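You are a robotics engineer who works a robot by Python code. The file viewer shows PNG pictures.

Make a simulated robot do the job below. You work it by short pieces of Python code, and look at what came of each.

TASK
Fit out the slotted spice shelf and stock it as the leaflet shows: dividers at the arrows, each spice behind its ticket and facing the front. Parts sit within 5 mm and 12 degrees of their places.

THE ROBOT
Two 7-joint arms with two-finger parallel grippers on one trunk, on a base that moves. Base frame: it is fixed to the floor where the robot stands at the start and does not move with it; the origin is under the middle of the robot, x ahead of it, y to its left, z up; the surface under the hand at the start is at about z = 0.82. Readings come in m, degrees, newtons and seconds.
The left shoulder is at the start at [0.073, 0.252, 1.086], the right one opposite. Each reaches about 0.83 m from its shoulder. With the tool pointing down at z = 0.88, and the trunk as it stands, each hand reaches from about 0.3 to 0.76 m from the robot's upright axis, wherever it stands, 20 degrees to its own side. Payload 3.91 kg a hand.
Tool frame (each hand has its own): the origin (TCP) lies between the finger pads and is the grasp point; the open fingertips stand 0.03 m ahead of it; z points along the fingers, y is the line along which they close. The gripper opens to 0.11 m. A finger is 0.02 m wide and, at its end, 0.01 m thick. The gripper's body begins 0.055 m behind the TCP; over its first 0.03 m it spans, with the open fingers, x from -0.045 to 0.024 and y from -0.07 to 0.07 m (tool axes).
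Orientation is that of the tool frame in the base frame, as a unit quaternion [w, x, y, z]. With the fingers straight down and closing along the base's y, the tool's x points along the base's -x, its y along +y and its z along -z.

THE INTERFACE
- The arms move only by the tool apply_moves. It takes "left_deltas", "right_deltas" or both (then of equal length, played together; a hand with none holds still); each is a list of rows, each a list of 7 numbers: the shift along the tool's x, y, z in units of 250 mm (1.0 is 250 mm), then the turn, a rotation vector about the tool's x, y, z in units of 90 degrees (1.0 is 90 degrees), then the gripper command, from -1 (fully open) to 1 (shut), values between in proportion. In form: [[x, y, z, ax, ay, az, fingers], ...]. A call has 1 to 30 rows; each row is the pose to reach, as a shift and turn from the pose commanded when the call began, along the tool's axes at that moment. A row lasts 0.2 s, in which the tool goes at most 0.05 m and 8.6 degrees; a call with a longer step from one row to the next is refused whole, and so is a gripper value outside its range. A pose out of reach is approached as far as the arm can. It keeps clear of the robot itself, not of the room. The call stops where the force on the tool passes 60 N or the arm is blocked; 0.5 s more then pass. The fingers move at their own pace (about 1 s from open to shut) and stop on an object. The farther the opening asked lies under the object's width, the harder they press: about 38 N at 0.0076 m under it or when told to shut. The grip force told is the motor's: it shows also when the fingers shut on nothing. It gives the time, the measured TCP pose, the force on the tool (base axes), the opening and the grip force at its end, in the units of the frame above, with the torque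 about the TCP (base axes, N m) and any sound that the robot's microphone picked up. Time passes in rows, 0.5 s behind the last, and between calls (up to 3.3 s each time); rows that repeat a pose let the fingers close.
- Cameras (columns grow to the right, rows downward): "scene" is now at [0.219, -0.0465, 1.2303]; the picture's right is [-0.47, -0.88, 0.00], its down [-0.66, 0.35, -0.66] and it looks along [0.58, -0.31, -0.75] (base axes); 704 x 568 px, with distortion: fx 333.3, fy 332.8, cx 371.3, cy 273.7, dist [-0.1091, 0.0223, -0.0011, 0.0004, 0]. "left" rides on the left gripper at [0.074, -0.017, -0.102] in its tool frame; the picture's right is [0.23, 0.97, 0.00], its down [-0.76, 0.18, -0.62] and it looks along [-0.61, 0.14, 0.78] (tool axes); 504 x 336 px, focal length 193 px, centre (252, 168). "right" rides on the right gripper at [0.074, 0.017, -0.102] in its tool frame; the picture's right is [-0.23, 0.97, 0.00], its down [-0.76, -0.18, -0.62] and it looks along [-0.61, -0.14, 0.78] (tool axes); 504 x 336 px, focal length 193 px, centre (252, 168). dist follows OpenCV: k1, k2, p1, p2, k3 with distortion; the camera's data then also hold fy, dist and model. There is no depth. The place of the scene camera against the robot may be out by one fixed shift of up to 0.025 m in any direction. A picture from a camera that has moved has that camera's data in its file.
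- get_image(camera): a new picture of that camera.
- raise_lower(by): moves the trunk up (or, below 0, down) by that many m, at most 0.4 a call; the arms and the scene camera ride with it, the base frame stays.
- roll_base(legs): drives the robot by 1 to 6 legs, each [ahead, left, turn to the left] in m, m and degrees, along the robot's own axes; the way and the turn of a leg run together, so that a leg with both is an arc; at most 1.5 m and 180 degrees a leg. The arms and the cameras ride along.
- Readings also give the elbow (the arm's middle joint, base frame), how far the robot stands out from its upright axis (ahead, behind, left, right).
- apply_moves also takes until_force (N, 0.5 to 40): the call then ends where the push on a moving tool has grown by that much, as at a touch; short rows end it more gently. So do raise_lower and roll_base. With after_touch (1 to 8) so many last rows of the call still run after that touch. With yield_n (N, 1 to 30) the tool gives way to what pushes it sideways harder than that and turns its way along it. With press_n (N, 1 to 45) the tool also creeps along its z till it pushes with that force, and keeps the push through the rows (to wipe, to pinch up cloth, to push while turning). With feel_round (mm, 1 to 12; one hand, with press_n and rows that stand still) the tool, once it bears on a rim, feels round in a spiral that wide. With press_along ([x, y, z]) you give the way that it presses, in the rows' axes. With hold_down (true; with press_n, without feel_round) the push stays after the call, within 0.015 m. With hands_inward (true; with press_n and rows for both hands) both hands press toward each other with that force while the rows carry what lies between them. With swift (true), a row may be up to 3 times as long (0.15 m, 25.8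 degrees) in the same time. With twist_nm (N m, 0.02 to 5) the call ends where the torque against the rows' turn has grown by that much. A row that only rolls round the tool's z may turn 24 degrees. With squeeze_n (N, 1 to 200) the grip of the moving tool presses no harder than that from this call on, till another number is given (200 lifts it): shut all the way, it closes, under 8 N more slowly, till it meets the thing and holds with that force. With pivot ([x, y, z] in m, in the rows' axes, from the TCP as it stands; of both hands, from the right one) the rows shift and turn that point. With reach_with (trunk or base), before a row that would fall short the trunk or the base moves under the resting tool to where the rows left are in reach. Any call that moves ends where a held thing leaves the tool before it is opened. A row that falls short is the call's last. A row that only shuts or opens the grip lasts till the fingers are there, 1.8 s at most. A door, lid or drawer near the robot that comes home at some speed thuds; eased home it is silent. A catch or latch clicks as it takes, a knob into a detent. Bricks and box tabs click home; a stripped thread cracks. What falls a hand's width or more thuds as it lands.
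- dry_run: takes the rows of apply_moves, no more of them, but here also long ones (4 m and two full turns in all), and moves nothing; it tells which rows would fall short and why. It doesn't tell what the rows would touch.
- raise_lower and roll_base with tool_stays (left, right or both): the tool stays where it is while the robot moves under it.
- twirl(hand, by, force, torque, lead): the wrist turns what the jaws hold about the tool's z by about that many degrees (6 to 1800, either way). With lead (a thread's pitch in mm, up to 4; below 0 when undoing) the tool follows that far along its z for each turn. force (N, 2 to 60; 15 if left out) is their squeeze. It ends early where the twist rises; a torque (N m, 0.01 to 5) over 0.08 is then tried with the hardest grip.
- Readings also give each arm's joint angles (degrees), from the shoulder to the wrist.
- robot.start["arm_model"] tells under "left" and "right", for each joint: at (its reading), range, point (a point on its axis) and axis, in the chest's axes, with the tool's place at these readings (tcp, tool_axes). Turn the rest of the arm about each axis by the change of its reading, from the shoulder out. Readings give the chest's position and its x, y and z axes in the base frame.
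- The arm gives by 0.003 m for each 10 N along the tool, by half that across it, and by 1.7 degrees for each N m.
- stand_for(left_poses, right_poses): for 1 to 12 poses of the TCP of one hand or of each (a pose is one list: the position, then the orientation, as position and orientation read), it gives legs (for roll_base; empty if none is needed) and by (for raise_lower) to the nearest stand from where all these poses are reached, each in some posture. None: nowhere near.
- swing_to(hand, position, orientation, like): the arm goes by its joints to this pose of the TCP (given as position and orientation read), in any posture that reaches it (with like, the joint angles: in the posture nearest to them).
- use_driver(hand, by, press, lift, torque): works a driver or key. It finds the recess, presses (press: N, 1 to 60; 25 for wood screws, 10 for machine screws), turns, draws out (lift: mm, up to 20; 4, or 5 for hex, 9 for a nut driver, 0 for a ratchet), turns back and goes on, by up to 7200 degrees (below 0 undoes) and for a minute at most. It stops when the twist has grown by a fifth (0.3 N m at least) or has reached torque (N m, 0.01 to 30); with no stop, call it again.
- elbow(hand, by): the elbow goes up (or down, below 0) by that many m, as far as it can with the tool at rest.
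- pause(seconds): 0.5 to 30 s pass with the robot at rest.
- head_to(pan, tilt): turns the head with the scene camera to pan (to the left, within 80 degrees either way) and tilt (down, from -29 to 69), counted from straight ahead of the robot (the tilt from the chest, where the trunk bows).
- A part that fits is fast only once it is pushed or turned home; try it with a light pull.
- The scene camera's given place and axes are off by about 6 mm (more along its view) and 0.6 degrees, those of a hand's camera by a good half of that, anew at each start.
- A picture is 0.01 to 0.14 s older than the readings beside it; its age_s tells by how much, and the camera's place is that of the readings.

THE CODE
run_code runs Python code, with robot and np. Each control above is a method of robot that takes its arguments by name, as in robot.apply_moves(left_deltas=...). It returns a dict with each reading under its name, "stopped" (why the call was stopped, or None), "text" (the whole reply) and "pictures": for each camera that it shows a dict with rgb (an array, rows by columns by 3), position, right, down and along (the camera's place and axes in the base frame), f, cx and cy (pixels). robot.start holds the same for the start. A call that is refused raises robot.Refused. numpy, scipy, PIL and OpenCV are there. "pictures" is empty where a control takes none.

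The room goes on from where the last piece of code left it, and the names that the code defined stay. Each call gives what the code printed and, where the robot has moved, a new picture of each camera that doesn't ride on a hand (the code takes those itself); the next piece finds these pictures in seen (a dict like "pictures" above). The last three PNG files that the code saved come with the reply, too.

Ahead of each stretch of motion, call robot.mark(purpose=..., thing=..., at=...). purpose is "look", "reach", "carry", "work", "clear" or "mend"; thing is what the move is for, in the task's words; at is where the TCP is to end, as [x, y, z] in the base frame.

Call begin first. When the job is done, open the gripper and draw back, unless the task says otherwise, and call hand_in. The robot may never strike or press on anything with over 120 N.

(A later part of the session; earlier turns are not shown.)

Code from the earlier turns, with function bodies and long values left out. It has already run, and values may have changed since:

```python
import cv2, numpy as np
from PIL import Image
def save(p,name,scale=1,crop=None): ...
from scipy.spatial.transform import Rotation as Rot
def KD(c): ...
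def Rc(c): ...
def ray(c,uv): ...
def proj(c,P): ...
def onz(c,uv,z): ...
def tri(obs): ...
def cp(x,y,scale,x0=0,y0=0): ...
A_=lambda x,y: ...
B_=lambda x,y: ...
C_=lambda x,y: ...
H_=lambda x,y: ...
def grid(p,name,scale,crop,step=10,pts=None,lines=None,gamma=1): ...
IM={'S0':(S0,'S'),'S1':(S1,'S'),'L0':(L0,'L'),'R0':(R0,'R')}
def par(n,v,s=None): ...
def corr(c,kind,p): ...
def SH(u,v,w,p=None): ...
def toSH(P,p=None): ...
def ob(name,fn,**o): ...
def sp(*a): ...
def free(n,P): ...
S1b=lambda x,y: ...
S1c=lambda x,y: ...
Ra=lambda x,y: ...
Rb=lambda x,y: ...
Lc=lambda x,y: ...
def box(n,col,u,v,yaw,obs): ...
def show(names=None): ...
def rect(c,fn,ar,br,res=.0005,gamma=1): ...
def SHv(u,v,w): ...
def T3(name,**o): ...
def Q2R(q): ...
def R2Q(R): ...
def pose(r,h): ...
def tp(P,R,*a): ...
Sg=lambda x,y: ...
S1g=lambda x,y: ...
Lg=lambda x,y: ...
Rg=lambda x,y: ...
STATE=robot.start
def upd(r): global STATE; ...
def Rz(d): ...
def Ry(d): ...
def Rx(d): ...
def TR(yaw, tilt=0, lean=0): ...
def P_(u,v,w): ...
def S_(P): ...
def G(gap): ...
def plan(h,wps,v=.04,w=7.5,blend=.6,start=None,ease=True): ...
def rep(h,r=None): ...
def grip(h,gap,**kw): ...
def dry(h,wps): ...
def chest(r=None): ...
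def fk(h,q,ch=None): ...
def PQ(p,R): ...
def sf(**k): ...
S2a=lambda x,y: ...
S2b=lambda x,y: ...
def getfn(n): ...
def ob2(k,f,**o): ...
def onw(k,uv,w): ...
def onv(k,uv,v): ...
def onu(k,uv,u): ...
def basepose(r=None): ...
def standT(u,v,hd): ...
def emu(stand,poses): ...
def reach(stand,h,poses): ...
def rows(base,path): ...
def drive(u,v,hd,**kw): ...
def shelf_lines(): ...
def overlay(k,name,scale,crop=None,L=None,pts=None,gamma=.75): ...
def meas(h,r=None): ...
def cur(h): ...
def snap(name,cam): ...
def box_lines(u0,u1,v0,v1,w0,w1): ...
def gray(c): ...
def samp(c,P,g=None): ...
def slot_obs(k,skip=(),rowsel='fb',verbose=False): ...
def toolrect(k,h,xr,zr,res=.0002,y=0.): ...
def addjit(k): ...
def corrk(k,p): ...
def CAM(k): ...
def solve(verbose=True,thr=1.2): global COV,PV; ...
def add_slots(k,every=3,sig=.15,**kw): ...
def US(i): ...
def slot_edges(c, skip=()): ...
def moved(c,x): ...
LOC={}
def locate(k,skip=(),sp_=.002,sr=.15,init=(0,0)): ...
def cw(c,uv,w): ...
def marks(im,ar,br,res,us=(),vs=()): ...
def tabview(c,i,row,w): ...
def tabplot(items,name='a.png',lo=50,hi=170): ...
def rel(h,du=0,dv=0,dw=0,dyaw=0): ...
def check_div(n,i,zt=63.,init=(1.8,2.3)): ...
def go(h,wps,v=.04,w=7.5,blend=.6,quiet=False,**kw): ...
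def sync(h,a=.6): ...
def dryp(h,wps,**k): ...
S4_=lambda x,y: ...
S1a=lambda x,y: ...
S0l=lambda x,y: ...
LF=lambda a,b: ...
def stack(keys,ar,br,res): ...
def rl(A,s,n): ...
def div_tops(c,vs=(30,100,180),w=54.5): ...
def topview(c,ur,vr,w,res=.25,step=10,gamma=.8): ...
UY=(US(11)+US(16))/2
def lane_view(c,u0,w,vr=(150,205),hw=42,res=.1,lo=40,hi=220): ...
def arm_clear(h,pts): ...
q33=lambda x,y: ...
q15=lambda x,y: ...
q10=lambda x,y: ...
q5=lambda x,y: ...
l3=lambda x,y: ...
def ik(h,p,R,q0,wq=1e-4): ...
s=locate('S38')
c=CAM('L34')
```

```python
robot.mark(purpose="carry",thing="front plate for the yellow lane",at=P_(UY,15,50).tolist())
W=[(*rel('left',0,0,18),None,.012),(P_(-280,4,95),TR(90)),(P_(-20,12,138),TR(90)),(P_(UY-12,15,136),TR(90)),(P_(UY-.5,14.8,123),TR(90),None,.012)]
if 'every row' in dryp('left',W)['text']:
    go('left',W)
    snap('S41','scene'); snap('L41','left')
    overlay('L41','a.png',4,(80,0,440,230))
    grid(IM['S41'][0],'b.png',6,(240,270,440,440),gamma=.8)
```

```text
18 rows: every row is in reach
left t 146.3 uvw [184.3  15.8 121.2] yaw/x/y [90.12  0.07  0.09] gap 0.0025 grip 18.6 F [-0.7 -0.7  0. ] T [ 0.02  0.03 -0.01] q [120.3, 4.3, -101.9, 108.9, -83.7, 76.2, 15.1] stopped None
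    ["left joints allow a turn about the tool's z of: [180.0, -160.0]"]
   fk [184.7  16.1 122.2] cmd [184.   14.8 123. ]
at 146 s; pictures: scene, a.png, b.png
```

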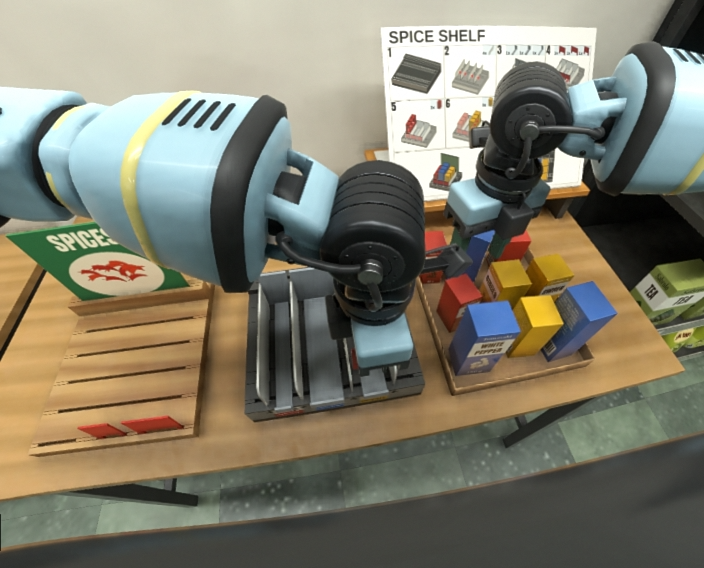

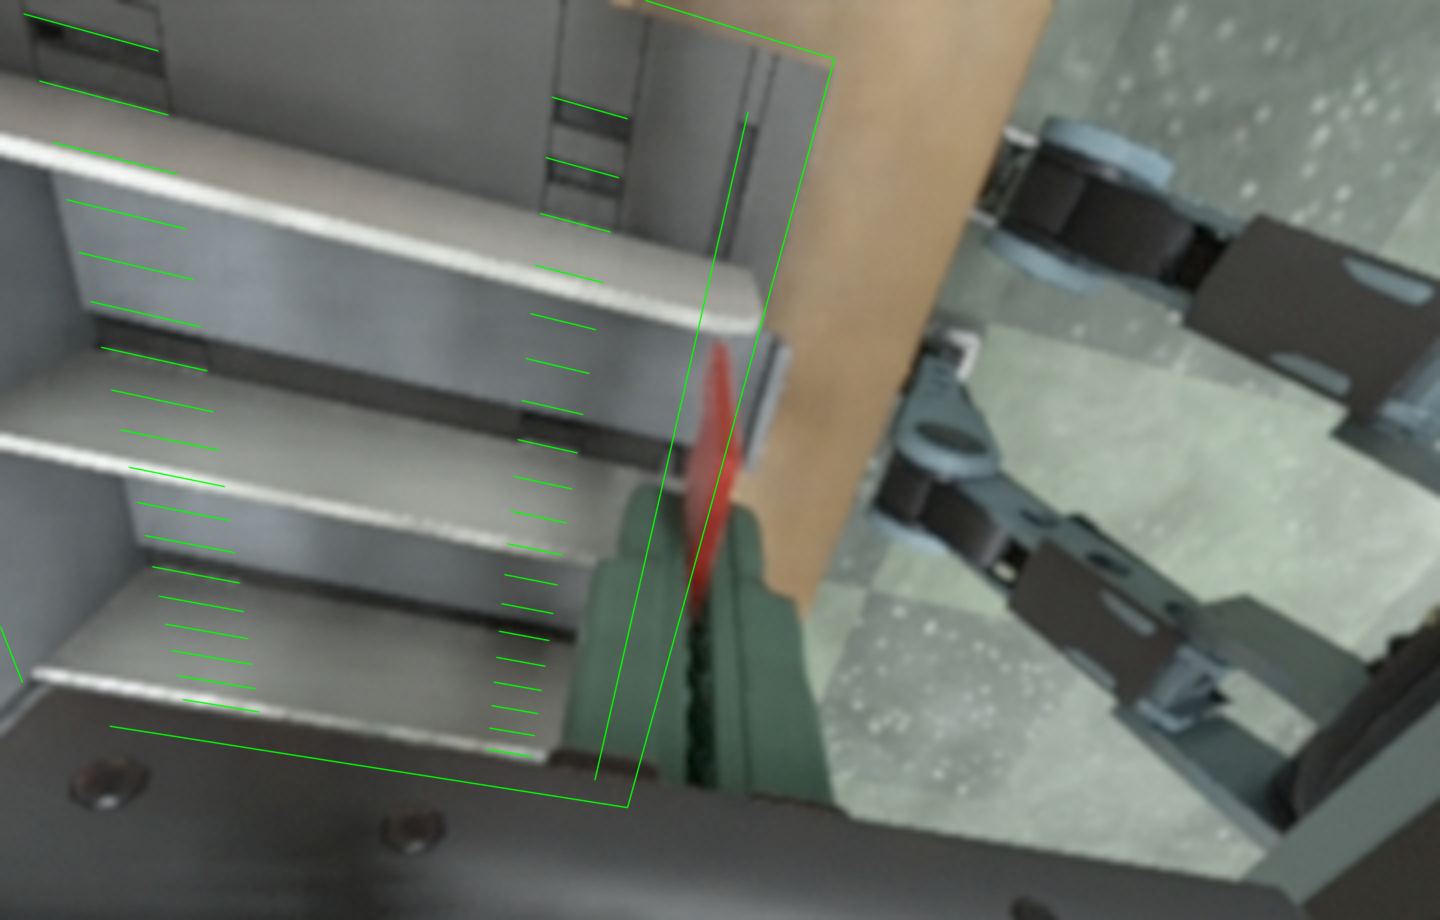

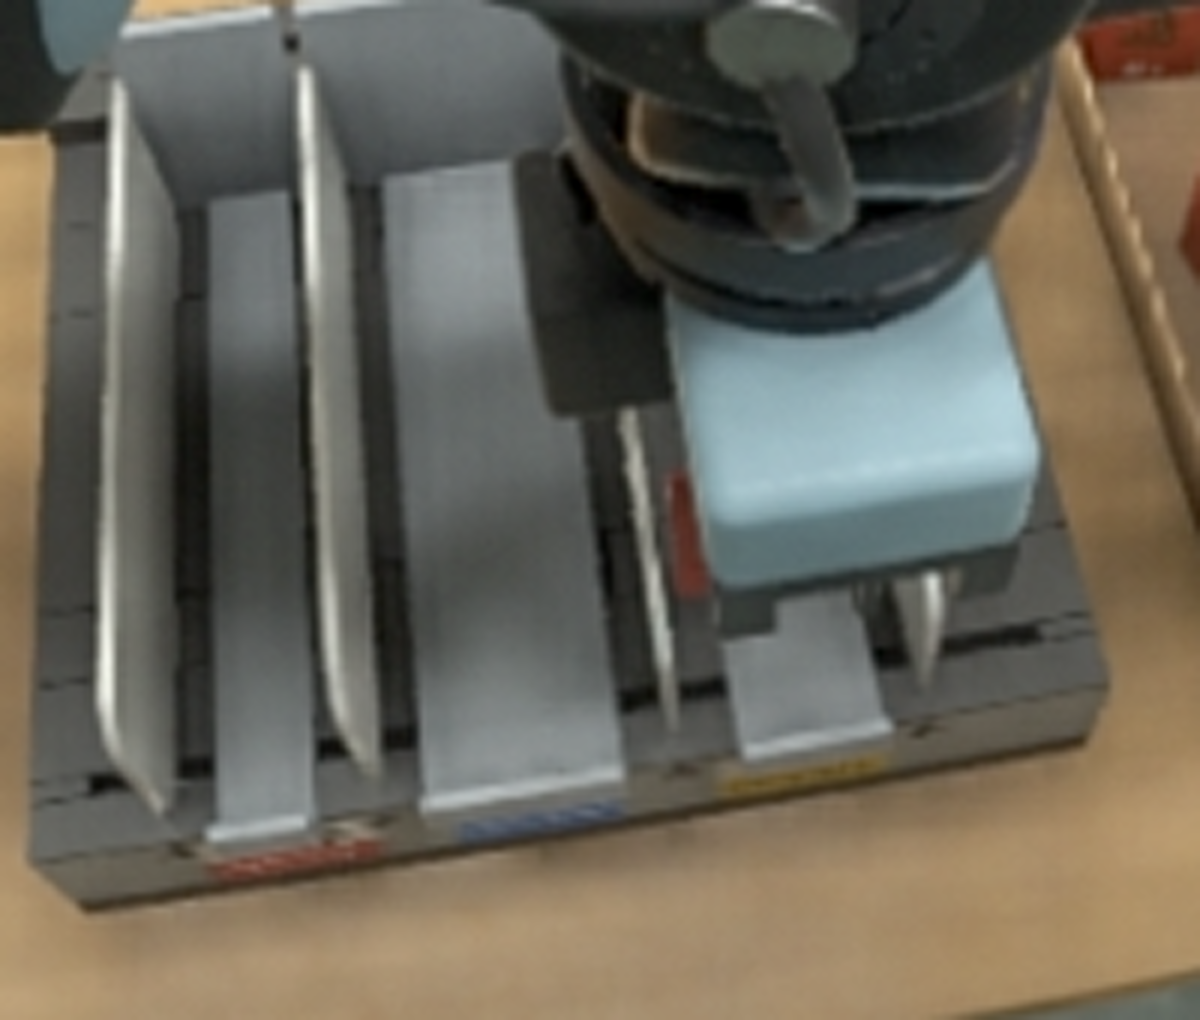

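```python
def frontview(c,ur,wr,v,res=.1,gamma=.8):
    im=rect(c,lambda a,b:SHv(a/1000,v/1000,b/1000),ur,(wr[1],wr[0]),res,gamma).copy()
    for u in range(int(np.ceil(ur[0]/5))*5,int(ur[1]),5):
        x=int((u-ur[0])/res)
        if u%10==0: cv2.putText(im,str(u),(x-12,14),0,.42,(255,255,0),1)
        for w in range(int(np.ceil(wr[0]/10))*10,int(wr[1]),10): cv2.circle(im,(x,int((wr[1]-w)/res)),1,(255,255,0),-1)
    for w in range(int(np.ceil(wr[0]/10))*10,int(wr[1]),10): cv2.putText(im,str(w),(2,int((wr[1]-w)/res)+4),0,.42,(255,255,0),1)
    return im
def groove_v(c,us):
    g=gray(c); out=[]
    for u in us:
        vv=np.arange(6,28,.1); U,V=np.meshgrid((u+np.arange(-2,2.1,.5))/1000,vv/1000); pr=samp(c,SHv(U.ravel(),V.ravel(),0.).reshape(*U.shape,3),g).mean(1)
        bg=np.linspace(pr[:20].mean(),pr[-20:].mean(),len(pr)); d=np.clip(bg-pr,0,None); m=np.where(d>.45*d.max())[0]
        out.append((u,round((vv[m[0]]+vv[m[-1]])/2,2),round(vv[m[-1]]-vv[m[0]],1)))
    return out
def red_edge(c,u,w,vr=(5,28)):
    vv=np.arange(*vr,.1); P=SHv(u/1000,vv/1000,w/1000); rgb=c['rgb'].astype(float); a=samp(c,P,rgb[...,0]-rgb[...,1]); m=np.where(a>(a.max()+np.median(a))/2)[0]; return round(vv[m[0]],1),round(vv[m[-1]],1)
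s=locate('S41'); c=CAM('L41'); q=lambda x,y:cp(x,y,4,80,0)
print('groove',groove_v(c,(228,234,240)),'cam',S_(c['position']))
print('foot',cw(c,q(719,342),61),cw(c,q(719,342),58),'top',cw(c,q(731,459),121))
Image.fromarray(np.hstack([frontview(s,(140,200),(40,135),17.5),topview(c,(190,250),(-15,80),61,.1),topview(c,(190,250),(-15,80),0,.1)])).save('a.png')
```

```text
Traceback (most recent call last):
  File "code26", line 46, in locate
    s=least_squares(res,x,loss='soft_l1'); x=s.x
  File "code26", line 45, in res
    q=toSH(onz(moved(c0,x),uv,PV['oz'])); return np.r_[(np.where(isu,q[:,0],q[:,1])-val)/.00025,x[:3]/sp_,x[3:]/np.radians(sr)]
           ~~~^^^^^^^^^^^^^^^^^^^^^^^^^
  File "code3", line 28, in onz
    d=ray(c,uv); t=(z-c['position'][2])/d[...,2]
  File "code3", line 13, in ray
    n=cv2.undistortPointsIter(np.array(uv,float).reshape(-1,1,2),K,D,None,None,(3,50,1e-10)).reshape(-1,2)
      ~~~~~~~~~~~~~~~~~~~~~~~^^^^^^^^^^^^^^^^^^^^^^^^^^^^^^^^^^^^^^^^^^^^^^^^^^^^^^^^^^^^^^^
cv2.error: OpenCV(4.12.0) /io/opencv/modules/calib3d/src/undistort.dispatch.cpp:347: error: (-215:Assertion failed) CV_IS_MAT(_src) && CV_IS_MAT(_dst) && (_src->rows == 1 || _src->cols == 1) && (_dst->rows == 1 || _dst->cols == 1) && _src->cols + _src->rows - 1 == _dst->rows + _dst->cols - 1 && (CV_MAT_TYPE(_src->type) == CV_32FC2 || CV_MAT_TYPE(_src->type) == CV_64FC2) && (CV_MAT_TYPE(_dst->type) == CV_32FC2 || CV_MAT_TYPE(_dst->type) == CV_64FC2) in function 'cvUndistortPointsInternal'
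at 146 s; pictures: none, as the robot has not moved
```

```python
c0=CAM('S38'); XS=np.r_[LOC['S38']['position']-c0['position'],Rot.from_matrix(Rc(LOC['S38'])@Rc(c0).T).as_rotvec()]
def SC(k): return moved(CAM(k),XS)
s=SC('S41'); c=CAM('L41'); q=lambda x,y:cp(x,y,4,80,0)
print('groove',groove_v(c,(228,234,240)),'cam',S_(c['position']),S_(s['position']))
print('foot',cw(c,q(719,342),61),cw(c,q(719,342),58),'top',cw(c,q(731,459),121))
Image.fromarray(np.hstack([frontview(s,(140,200),(40,135),17.5),topview(c,(190,250),(-15,80),61,.1),topview(c,(190,250),(-15,80),0,.1)])).save('a.png')
```

```text
groove [(228, np.float64(15.45), np.float64(5.7)), (234, np.float64(15.4), np.float64(5.6)), (240, np.float64(15.35), np.float64(5.5))] cam [254.1  31.9 224. ] [ 149.7 -150.6  476.7]
foot [211.2  15.9  61. ] [210.4  15.6  58. ] top [212.2  16.2 121. ]
at 146 s; pictures: a.png
```

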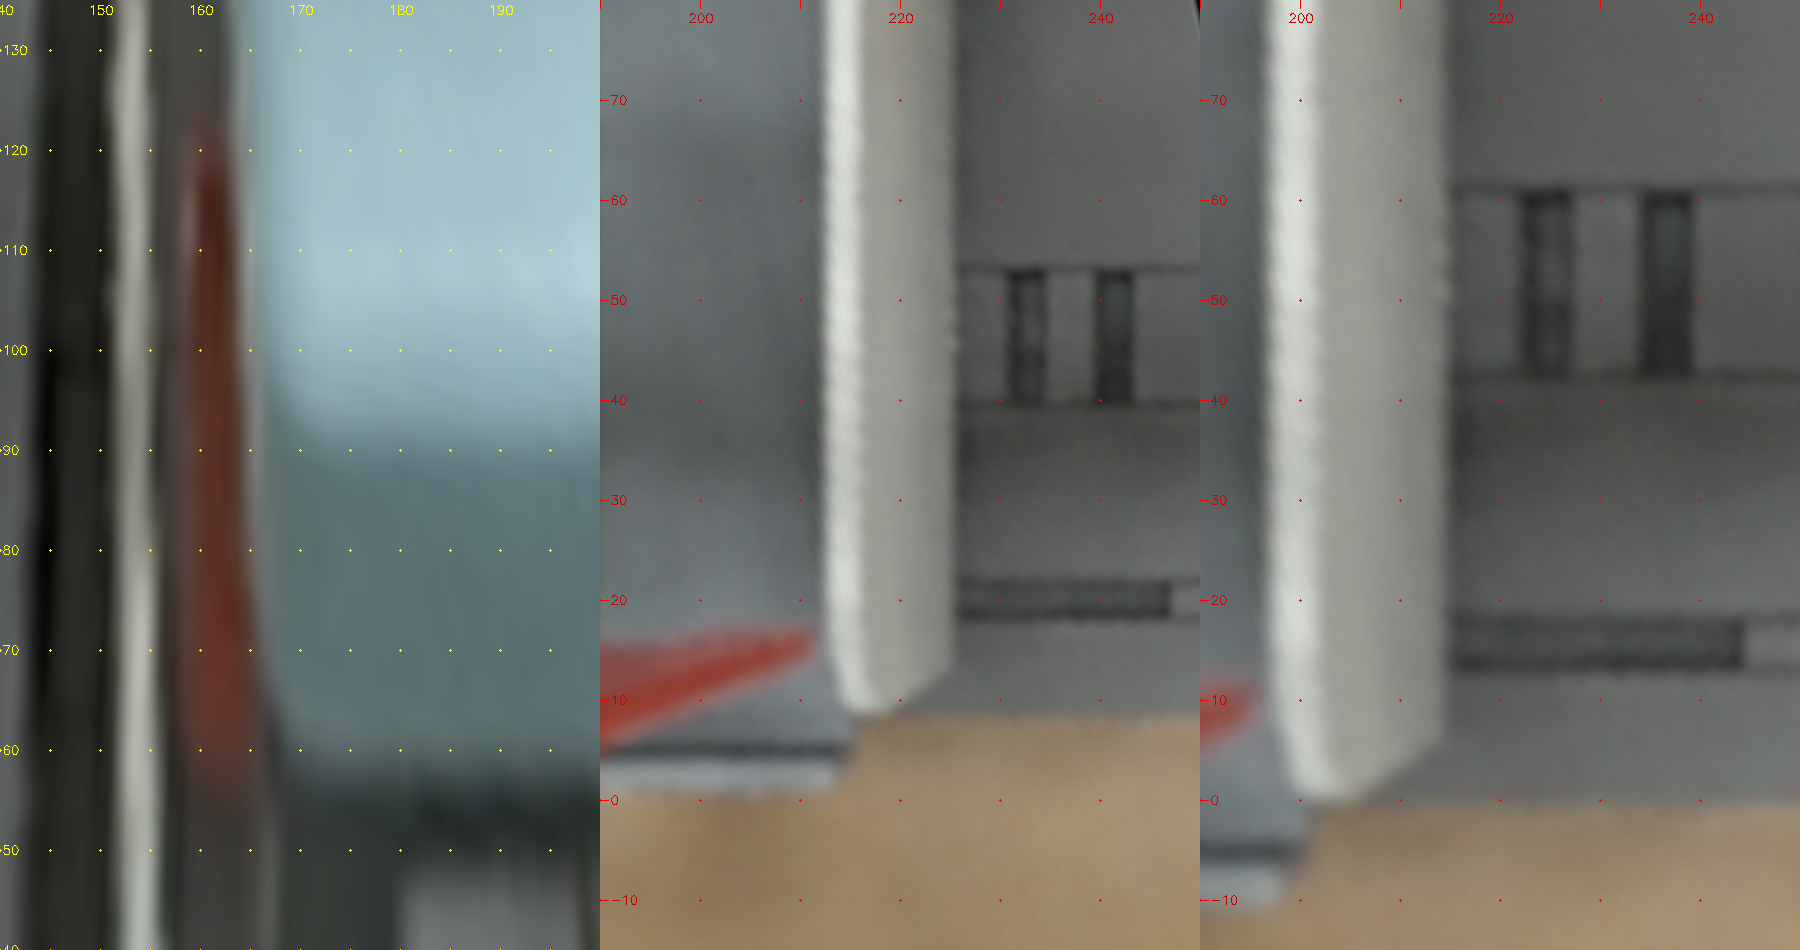

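```python
sync('left')
d=(-.85,-.3); w0=S_(cur('left')[0])[2]
go('left',[(*rel('left',*d,-12),None,.003),(*rel('left',*d,-50),None,.005),(*rel('left',*d,-76),None,.0022)],until_force=4)
snap('S42','scene'); snap('L42','left')
overlay('L42','a.png',4,(80,0,440,230))
grid(IM['S42'][0],'b.png',6,(240,270,440,440),gamma=.8)
```

```text
left t 151.6 uvw [181.9  16.   46.8] yaw/x/y [90.12  0.07  0.09] gap 0.0025 grip 17.8 F [-0.3 -0.6  0.2] T [-0.04 -0.01  0.02] q [113.9, 2.7, -109.2, 107.1, -91.9, 70.5, 16.3] stopped None
    ["left joints allow a turn about the tool's z of: [180.0, -170.0]"]
   fk [183.   15.6  48.9] cmd [183.5  15.2  46.2]
at 152 s; pictures: scene, a.png, b.png
```

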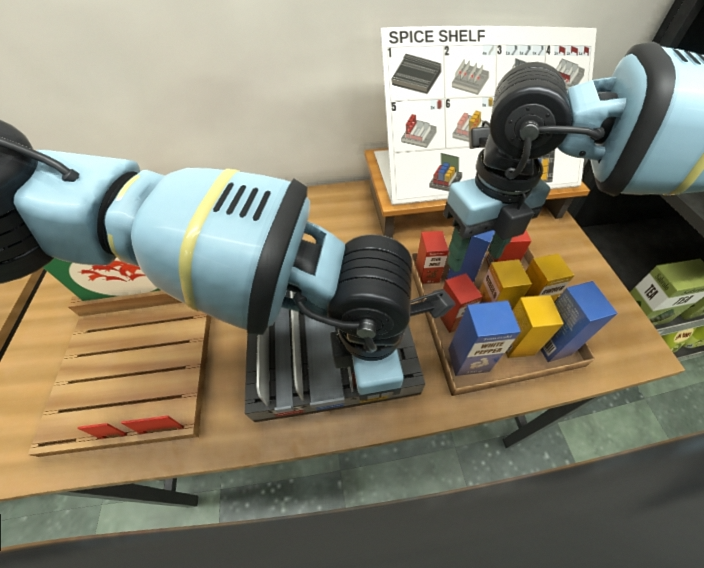

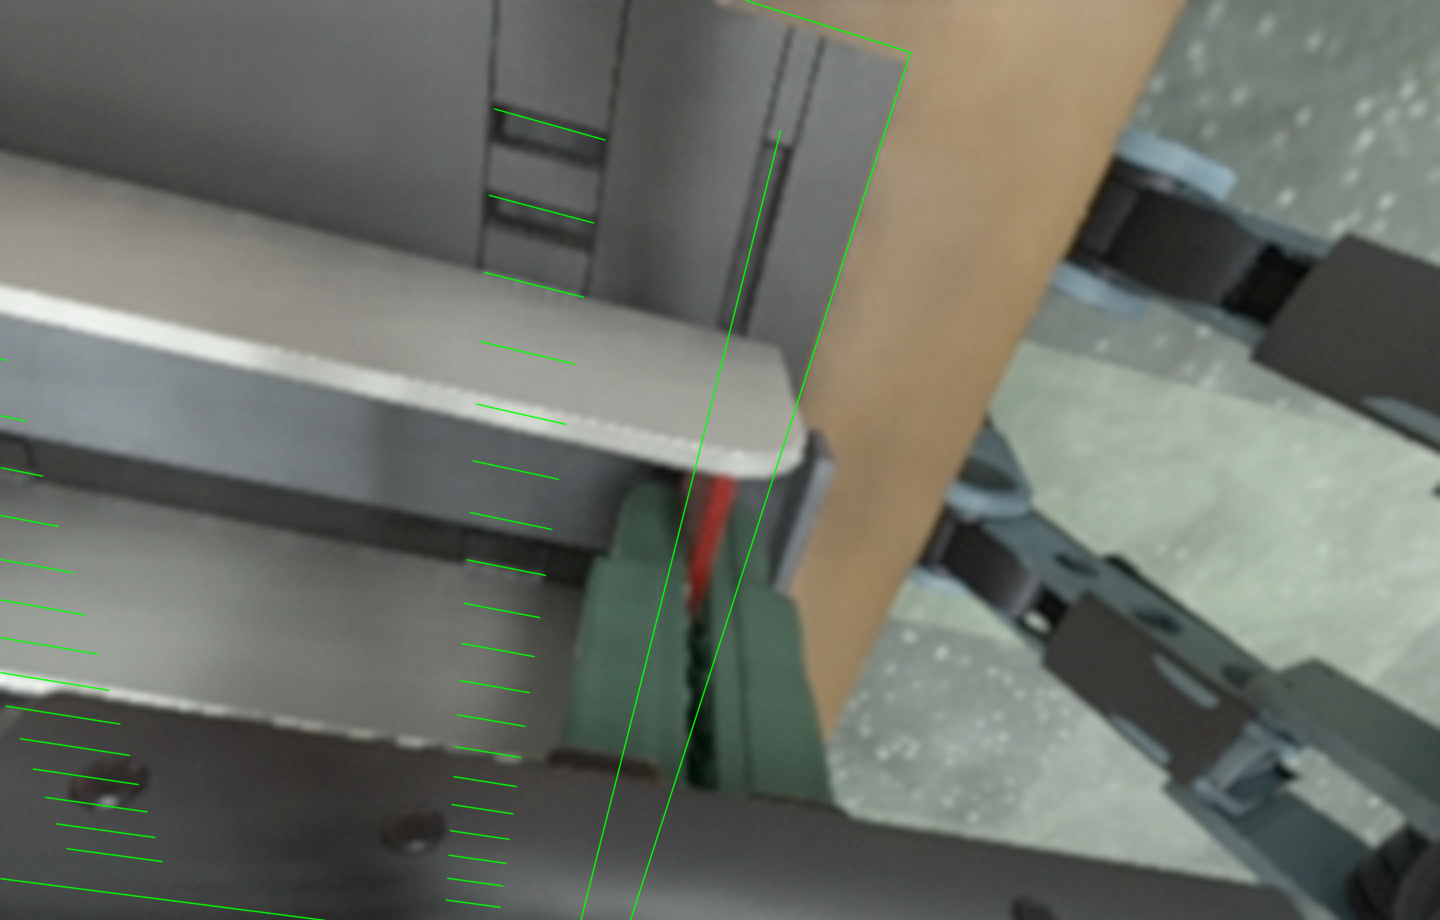

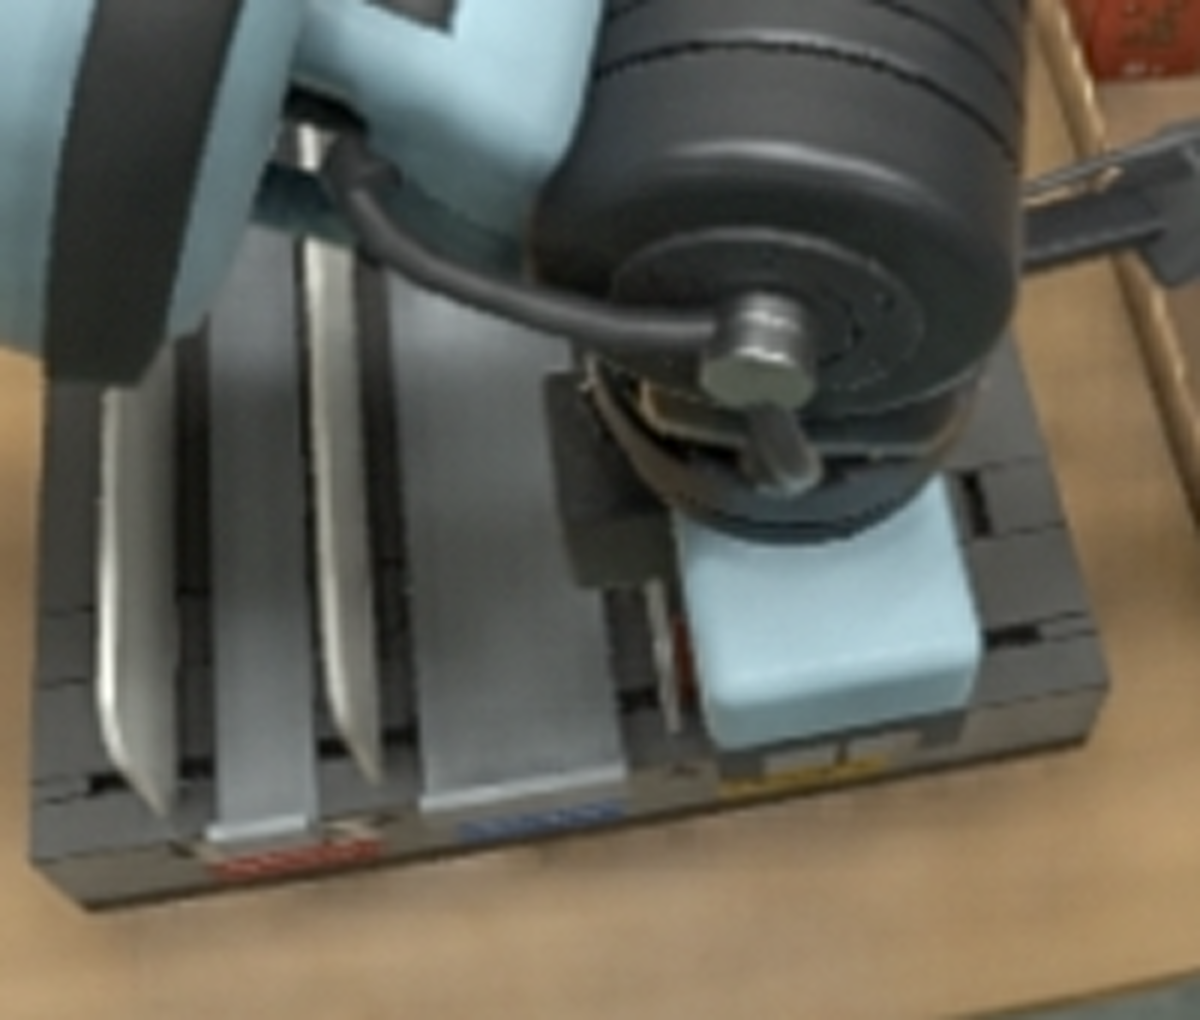

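```python
go('left',[(*rel('left',0,0,-5),None,.0015)],until_force=4)
```

```text
ended short by [-0.6  0.7  6.7]
left t 152.8 uvw [182.6  16.3  47.5] yaw/x/y [89.96  0.07  0.09] gap 0.0025 grip 17.8 F [0.1 0.1 0.4] T [ 0.01  0.   -0.01] q [113.8, 2.7, -109.2, 107.1, -92.0, 70.5, 16.3] stopped stopped in row 3 (left hand): the force on the tool changed by as much as was asked; the commanded pose now lies on the row's line, as far along as the tool got
    ["left joints allow a turn about the tool's z of: [180.0, -170.0]", "stopped in row 3 (left hand): the force on the tool changed by as much as was asked; the commanded pose now lies on the row's line, as far along as the tool got"]
   fk [183.1  15.5  48.3] cmd [183.5  15.2  46.2]
at 153 s; pictures: scene
```

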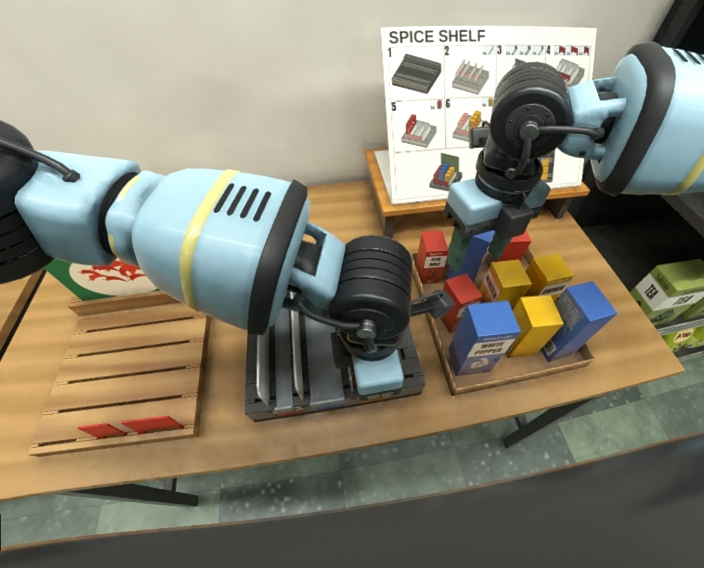

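```python
robot.mark(purpose="clear",thing="front plate for the yellow lane",at=P_(184,15,100).tolist())
grip('left',12)
go('left',[(*rel('left',0,0,50),14),(P_(140,16,108),TR(90),20)],quiet=True)
robot.mark(purpose="reach",thing="front plate for the blue lane",at=P_(-137,2,18).tolist())
sync('left')
W=[(P_(-10,14,104),TR(90),22),(P_(-130,5,80),TR(90),22),(P_(-137,3,62),TR(90),22,.02)]
if 'every row' in dryp('left',W)['text']:
    go('left',W)
    snap('S43','scene'); snap('L43','left'); c=CAM('L43')
    Image.fromarray(np.vstack([topview(c,(-245,-85),(-15,22),16,.12),topview(c,(-245,-85),(-15,22),-32,.12)])).save('a.png')
    grid(IM['S43'][0],'b.png',6,(240,270,440,440),gamma=.8)
    Image.fromarray(topview(SC('S43'),(20,230),(-15,45),2,.15)).save('c.png')
```

```text
left t 153.3 uvw [182.6  16.3  47.5] yaw/x/y [89.96  0.07  0.09] gap 0.0125 grip 0.1 F [0.3 0.  0. ] T [-0.01 -0.03 -0.02] q [113.8, 2.7, -109.2, 107.1, -92.0, 70.5, 16.3] stopped None
    ["left joints allow a turn about the tool's z of: [180.0, -170.0]"]
9 rows: every row is in reach
left t 156.9 uvw [-139.7    2.5   60.6] yaw/x/y [89.8   0.12 -0.23] gap 0.0215 grip 0.1 F [-0.5 -0.2 -0.2] T [ 0.01 -0.01 -0.02] q [120.6, 65.6, -120.3, 139.3, -102.7, 73.7, -13.6] stopped None
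    ["left joints allow a turn about the tool's z of: [160.0, -180.0]"]
   fk [-138.5    2.2   61.4] cmd [-137.    3.   62.]
at 157 s; pictures: scene, a.png, b.png, c.png
```

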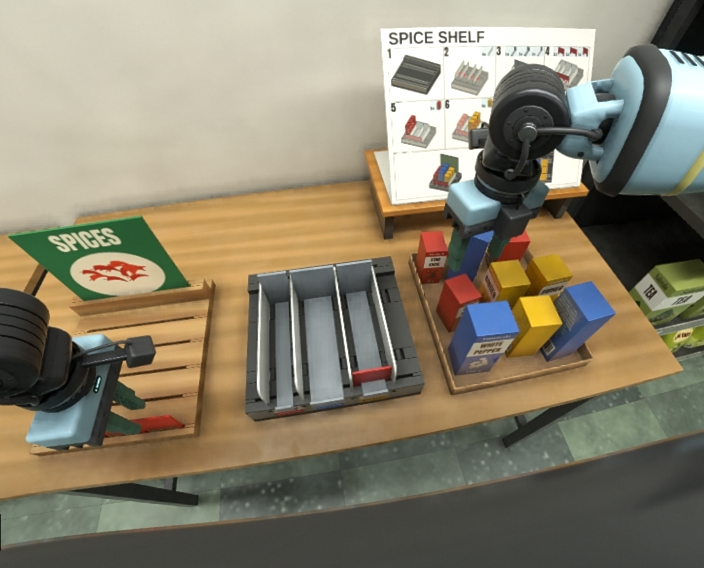

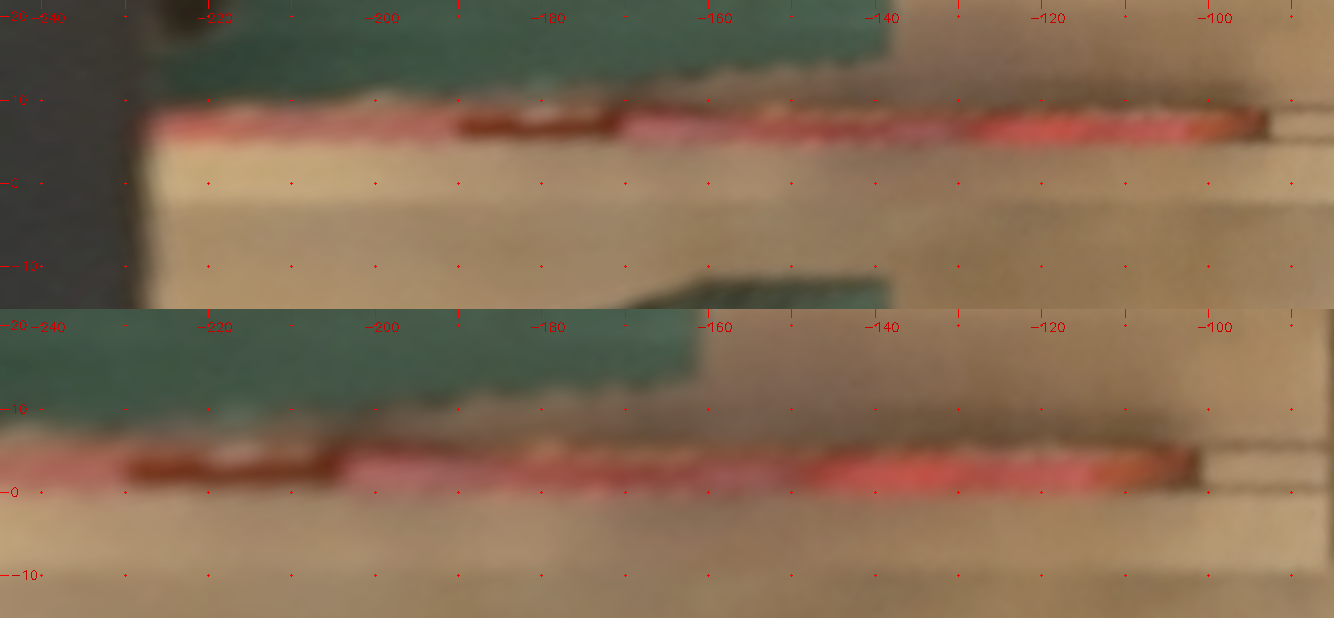

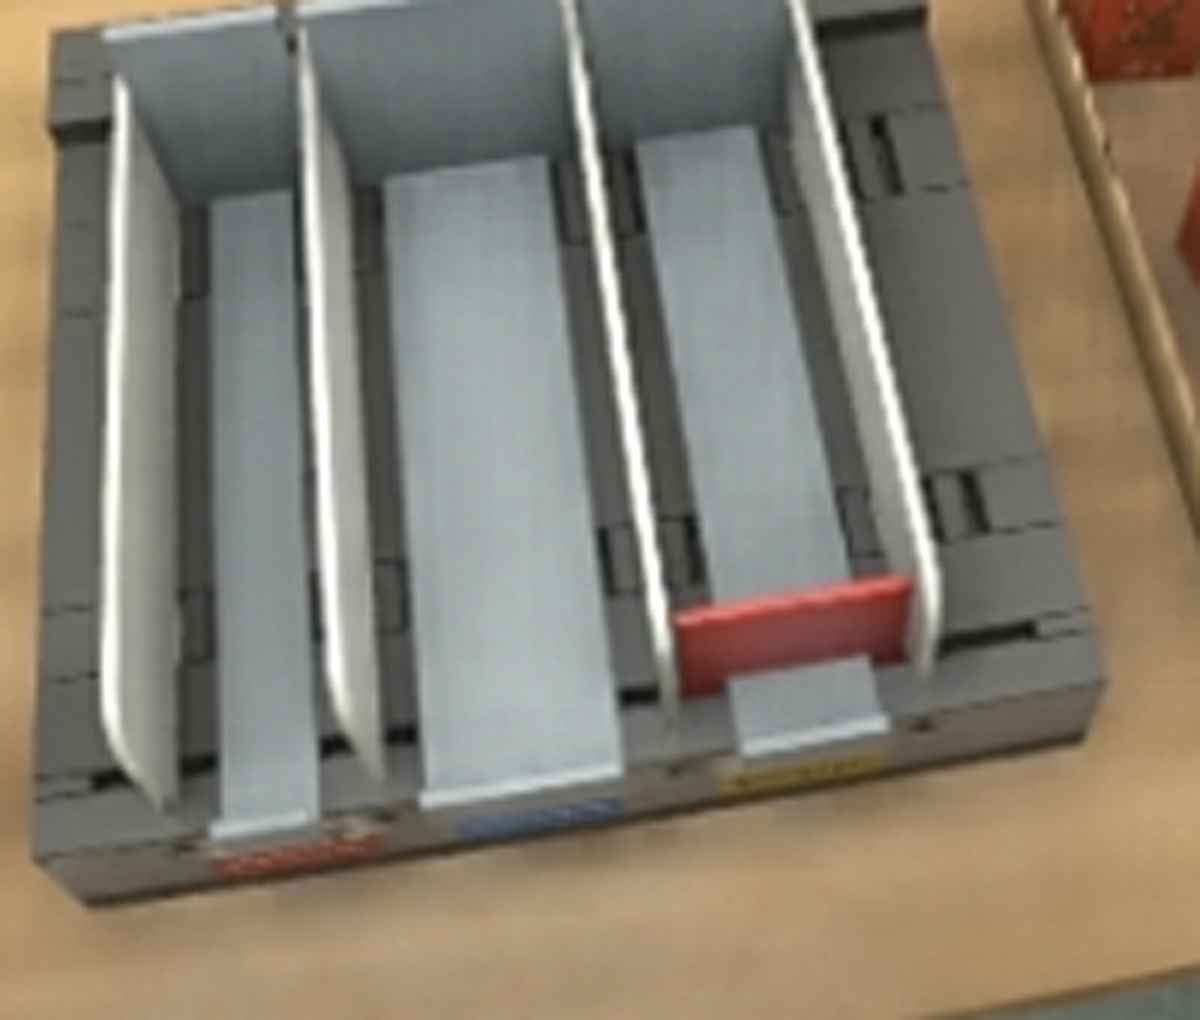

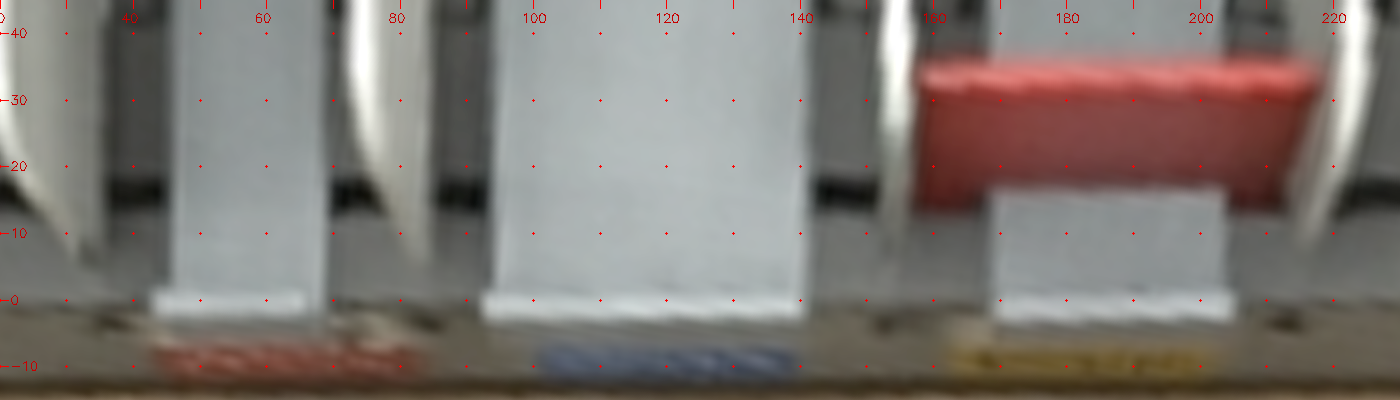

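```python
import inspect
rep('left');rep('right')
```

```text
left t 156.9 uvw [-139.7    2.5   60.6] yaw/x/y [89.8   0.12 -0.23] gap 0.0215 grip 0.1 F [-0.5 -0.2 -0.2] T [ 0.01 -0.01 -0.02] q [120.6, 65.6, -120.3, 139.3, -102.7, 73.7, -13.6] stopped None
    ["left joints allow a turn about the tool's z of: [160.0, -180.0]"]
right t 156.9 uvw [352.1 122.8 146.5] yaw/x/y [-169.33   -0.01    0.11] gap 0.0577 grip 0.1 F [-0.7  0.1  0.5] T [ 0.06 -0.01  0.02] q [118.9, 47.1, -100.4, 111.8, -85.6, 84.2, 50.9] stopped None
    ["left joints allow a turn about the tool's z of: [160.0, -180.0]"]
at 157 s; pictures: none, as the robot has not moved
```

```python
snap('L44','left'); snap('S44','scene')
c=CAM('L44')
grid(c,'a.png',3,(0,0,504,336))
grid(CAM('S44'),'b.png',2,(0,0,704,568))
Image.fromarray(frontview(c,(-250,-90),(-40,30),3,res=.15)).save('c.png')
print(S_(cur('left')[0]))
```

```text
[-137.    3.   62.]
at 157 s; pictures: a.png, b.png, c.png
```

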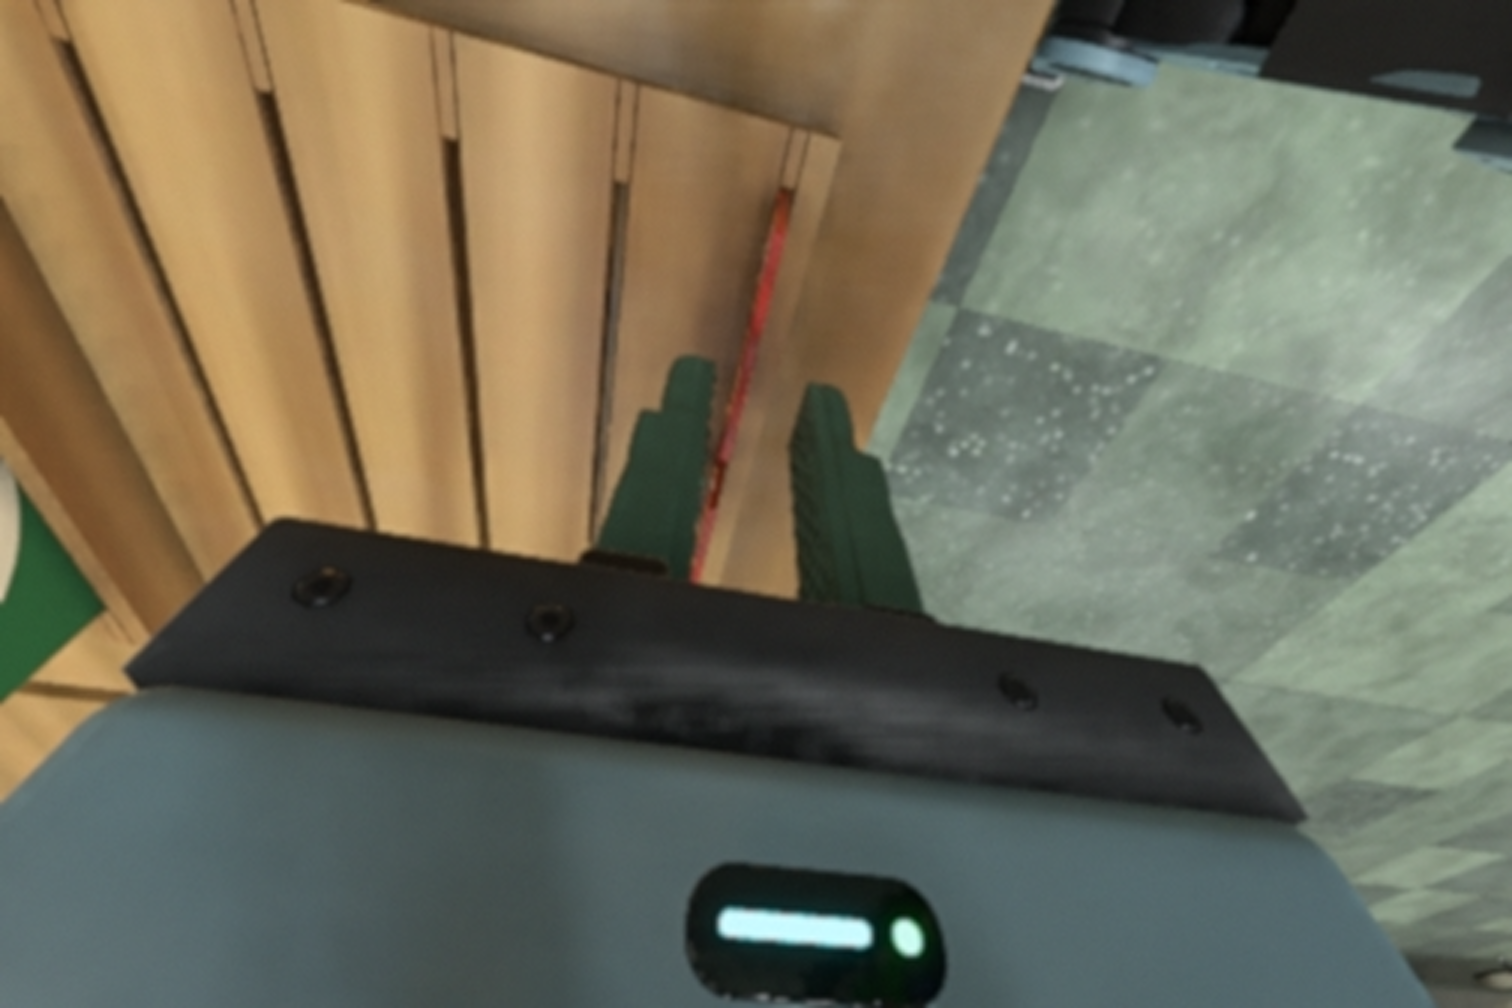

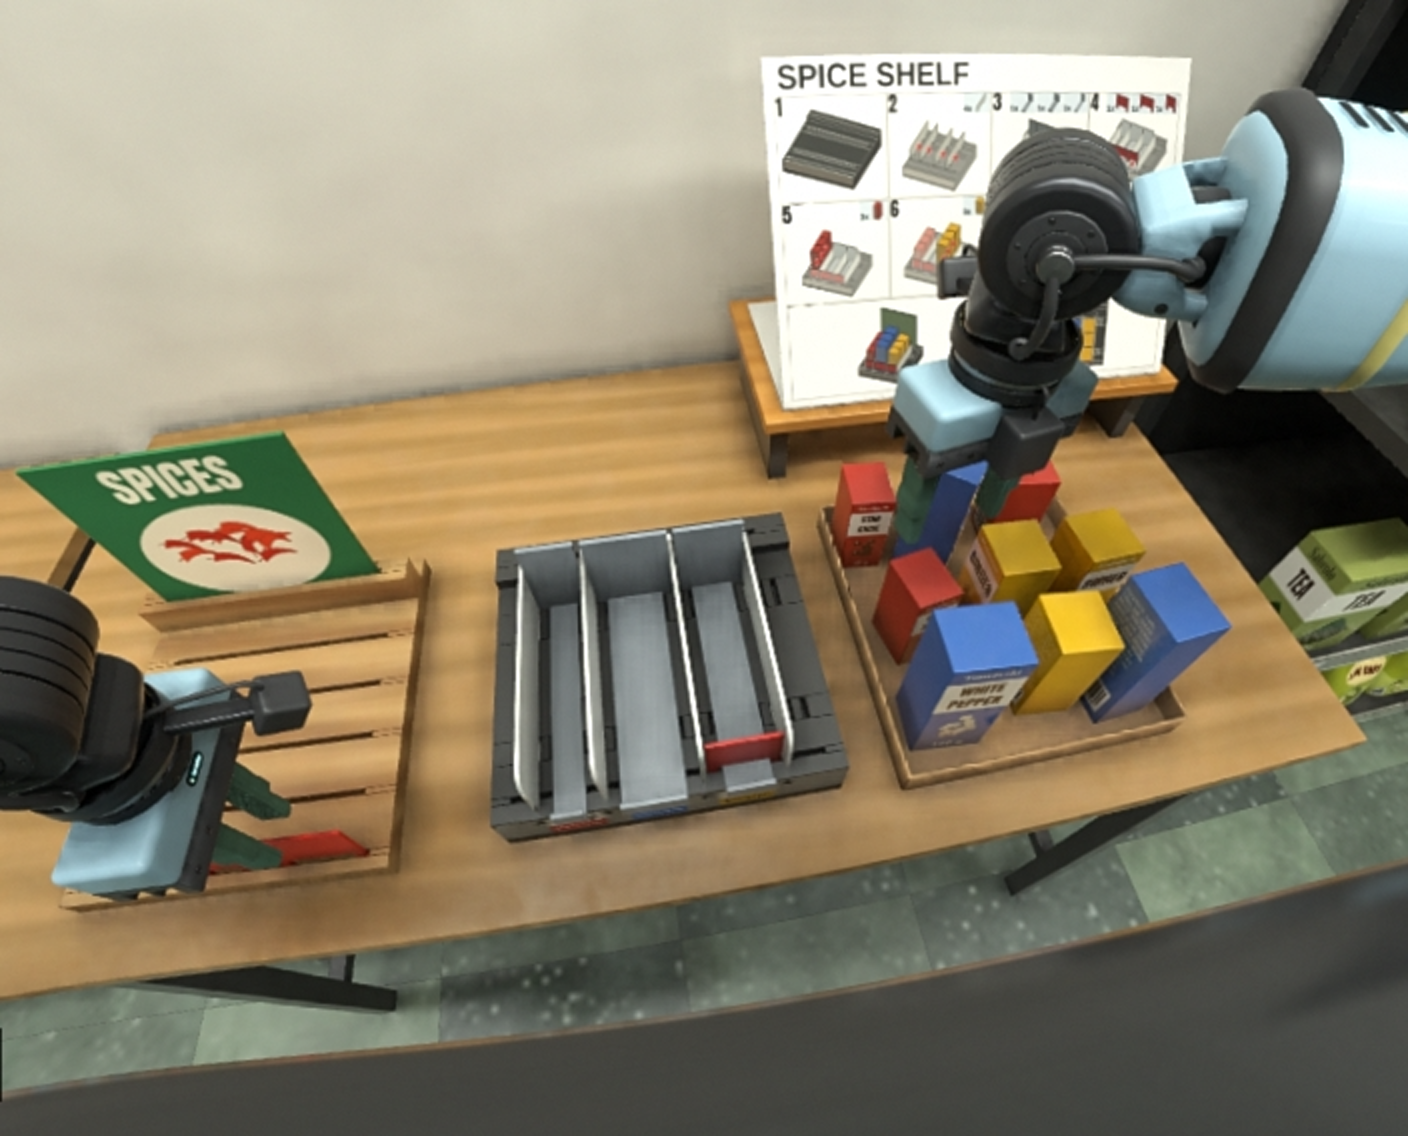

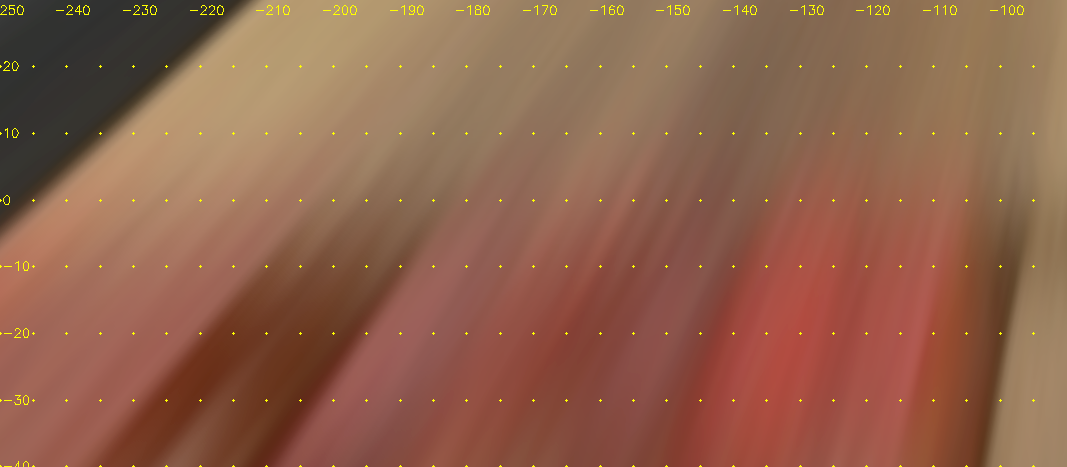

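```python
sync('left')
print(S_(cur('left')[0]))
robot.mark(purpose='reach',thing='wide red front plate',at=list(P_(-136.3,3,18)))
go('left',[(P_(-136.0,3.6,44),TR(90),18,.02),(P_(-136.0,3.2,18),TR(90),12,.014)])
```

```text
[-138.3    2.6   61.4]
left t 158.1 uvw [-134.5    4.3   18.7] yaw/x/y [90.21 -0.2  -0.28] gap 0.0123 grip 0.1 F [-0.1  0.3 -0.6] T [0.01 0.01 0.03] q [117.3, 62.2, -124.8, 136.9, -109.7, 68.7, -9.9] stopped None
    ["left joints allow a turn about the tool's z of: [160.0, -180.0]"]
   fk [-134.3    3.1   17.8] cmd [-136.     3.2   18. ]
at 158 s; pictures: scene
```

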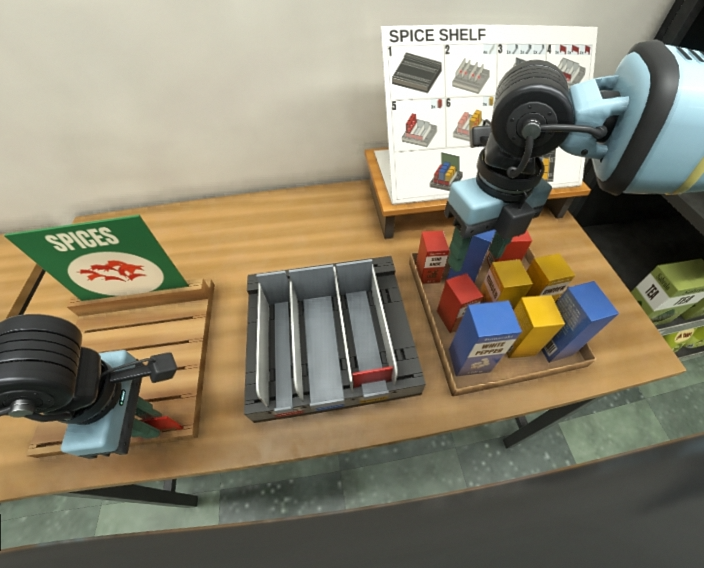

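```python
snap('L45','left')
grip('left',1.2,squeeze_n=12)
snap('L46','left'); snap('S46','scene')
grid(CAM('L45'),'a.png',4,(140,0,360,220))
grid(CAM('L46'),'b.png',4,(140,0,360,220))
```

```text
left t 158.7 uvw [-135.8    1.8   19.1] yaw/x/y [90.28  0.16  0.03] gap 0.0024 grip 37.7 F [-0.  -2.4  0.1] T [-0.12  0.01 -0.08] q [117.3, 62.6, -124.8, 136.8, -109.2, 68.4, -10.7] stopped None
    ["left joints allow a turn about the tool's z of: [160.0, -180.0]"]
at 159 s; pictures: scene, a.png, b.png
```

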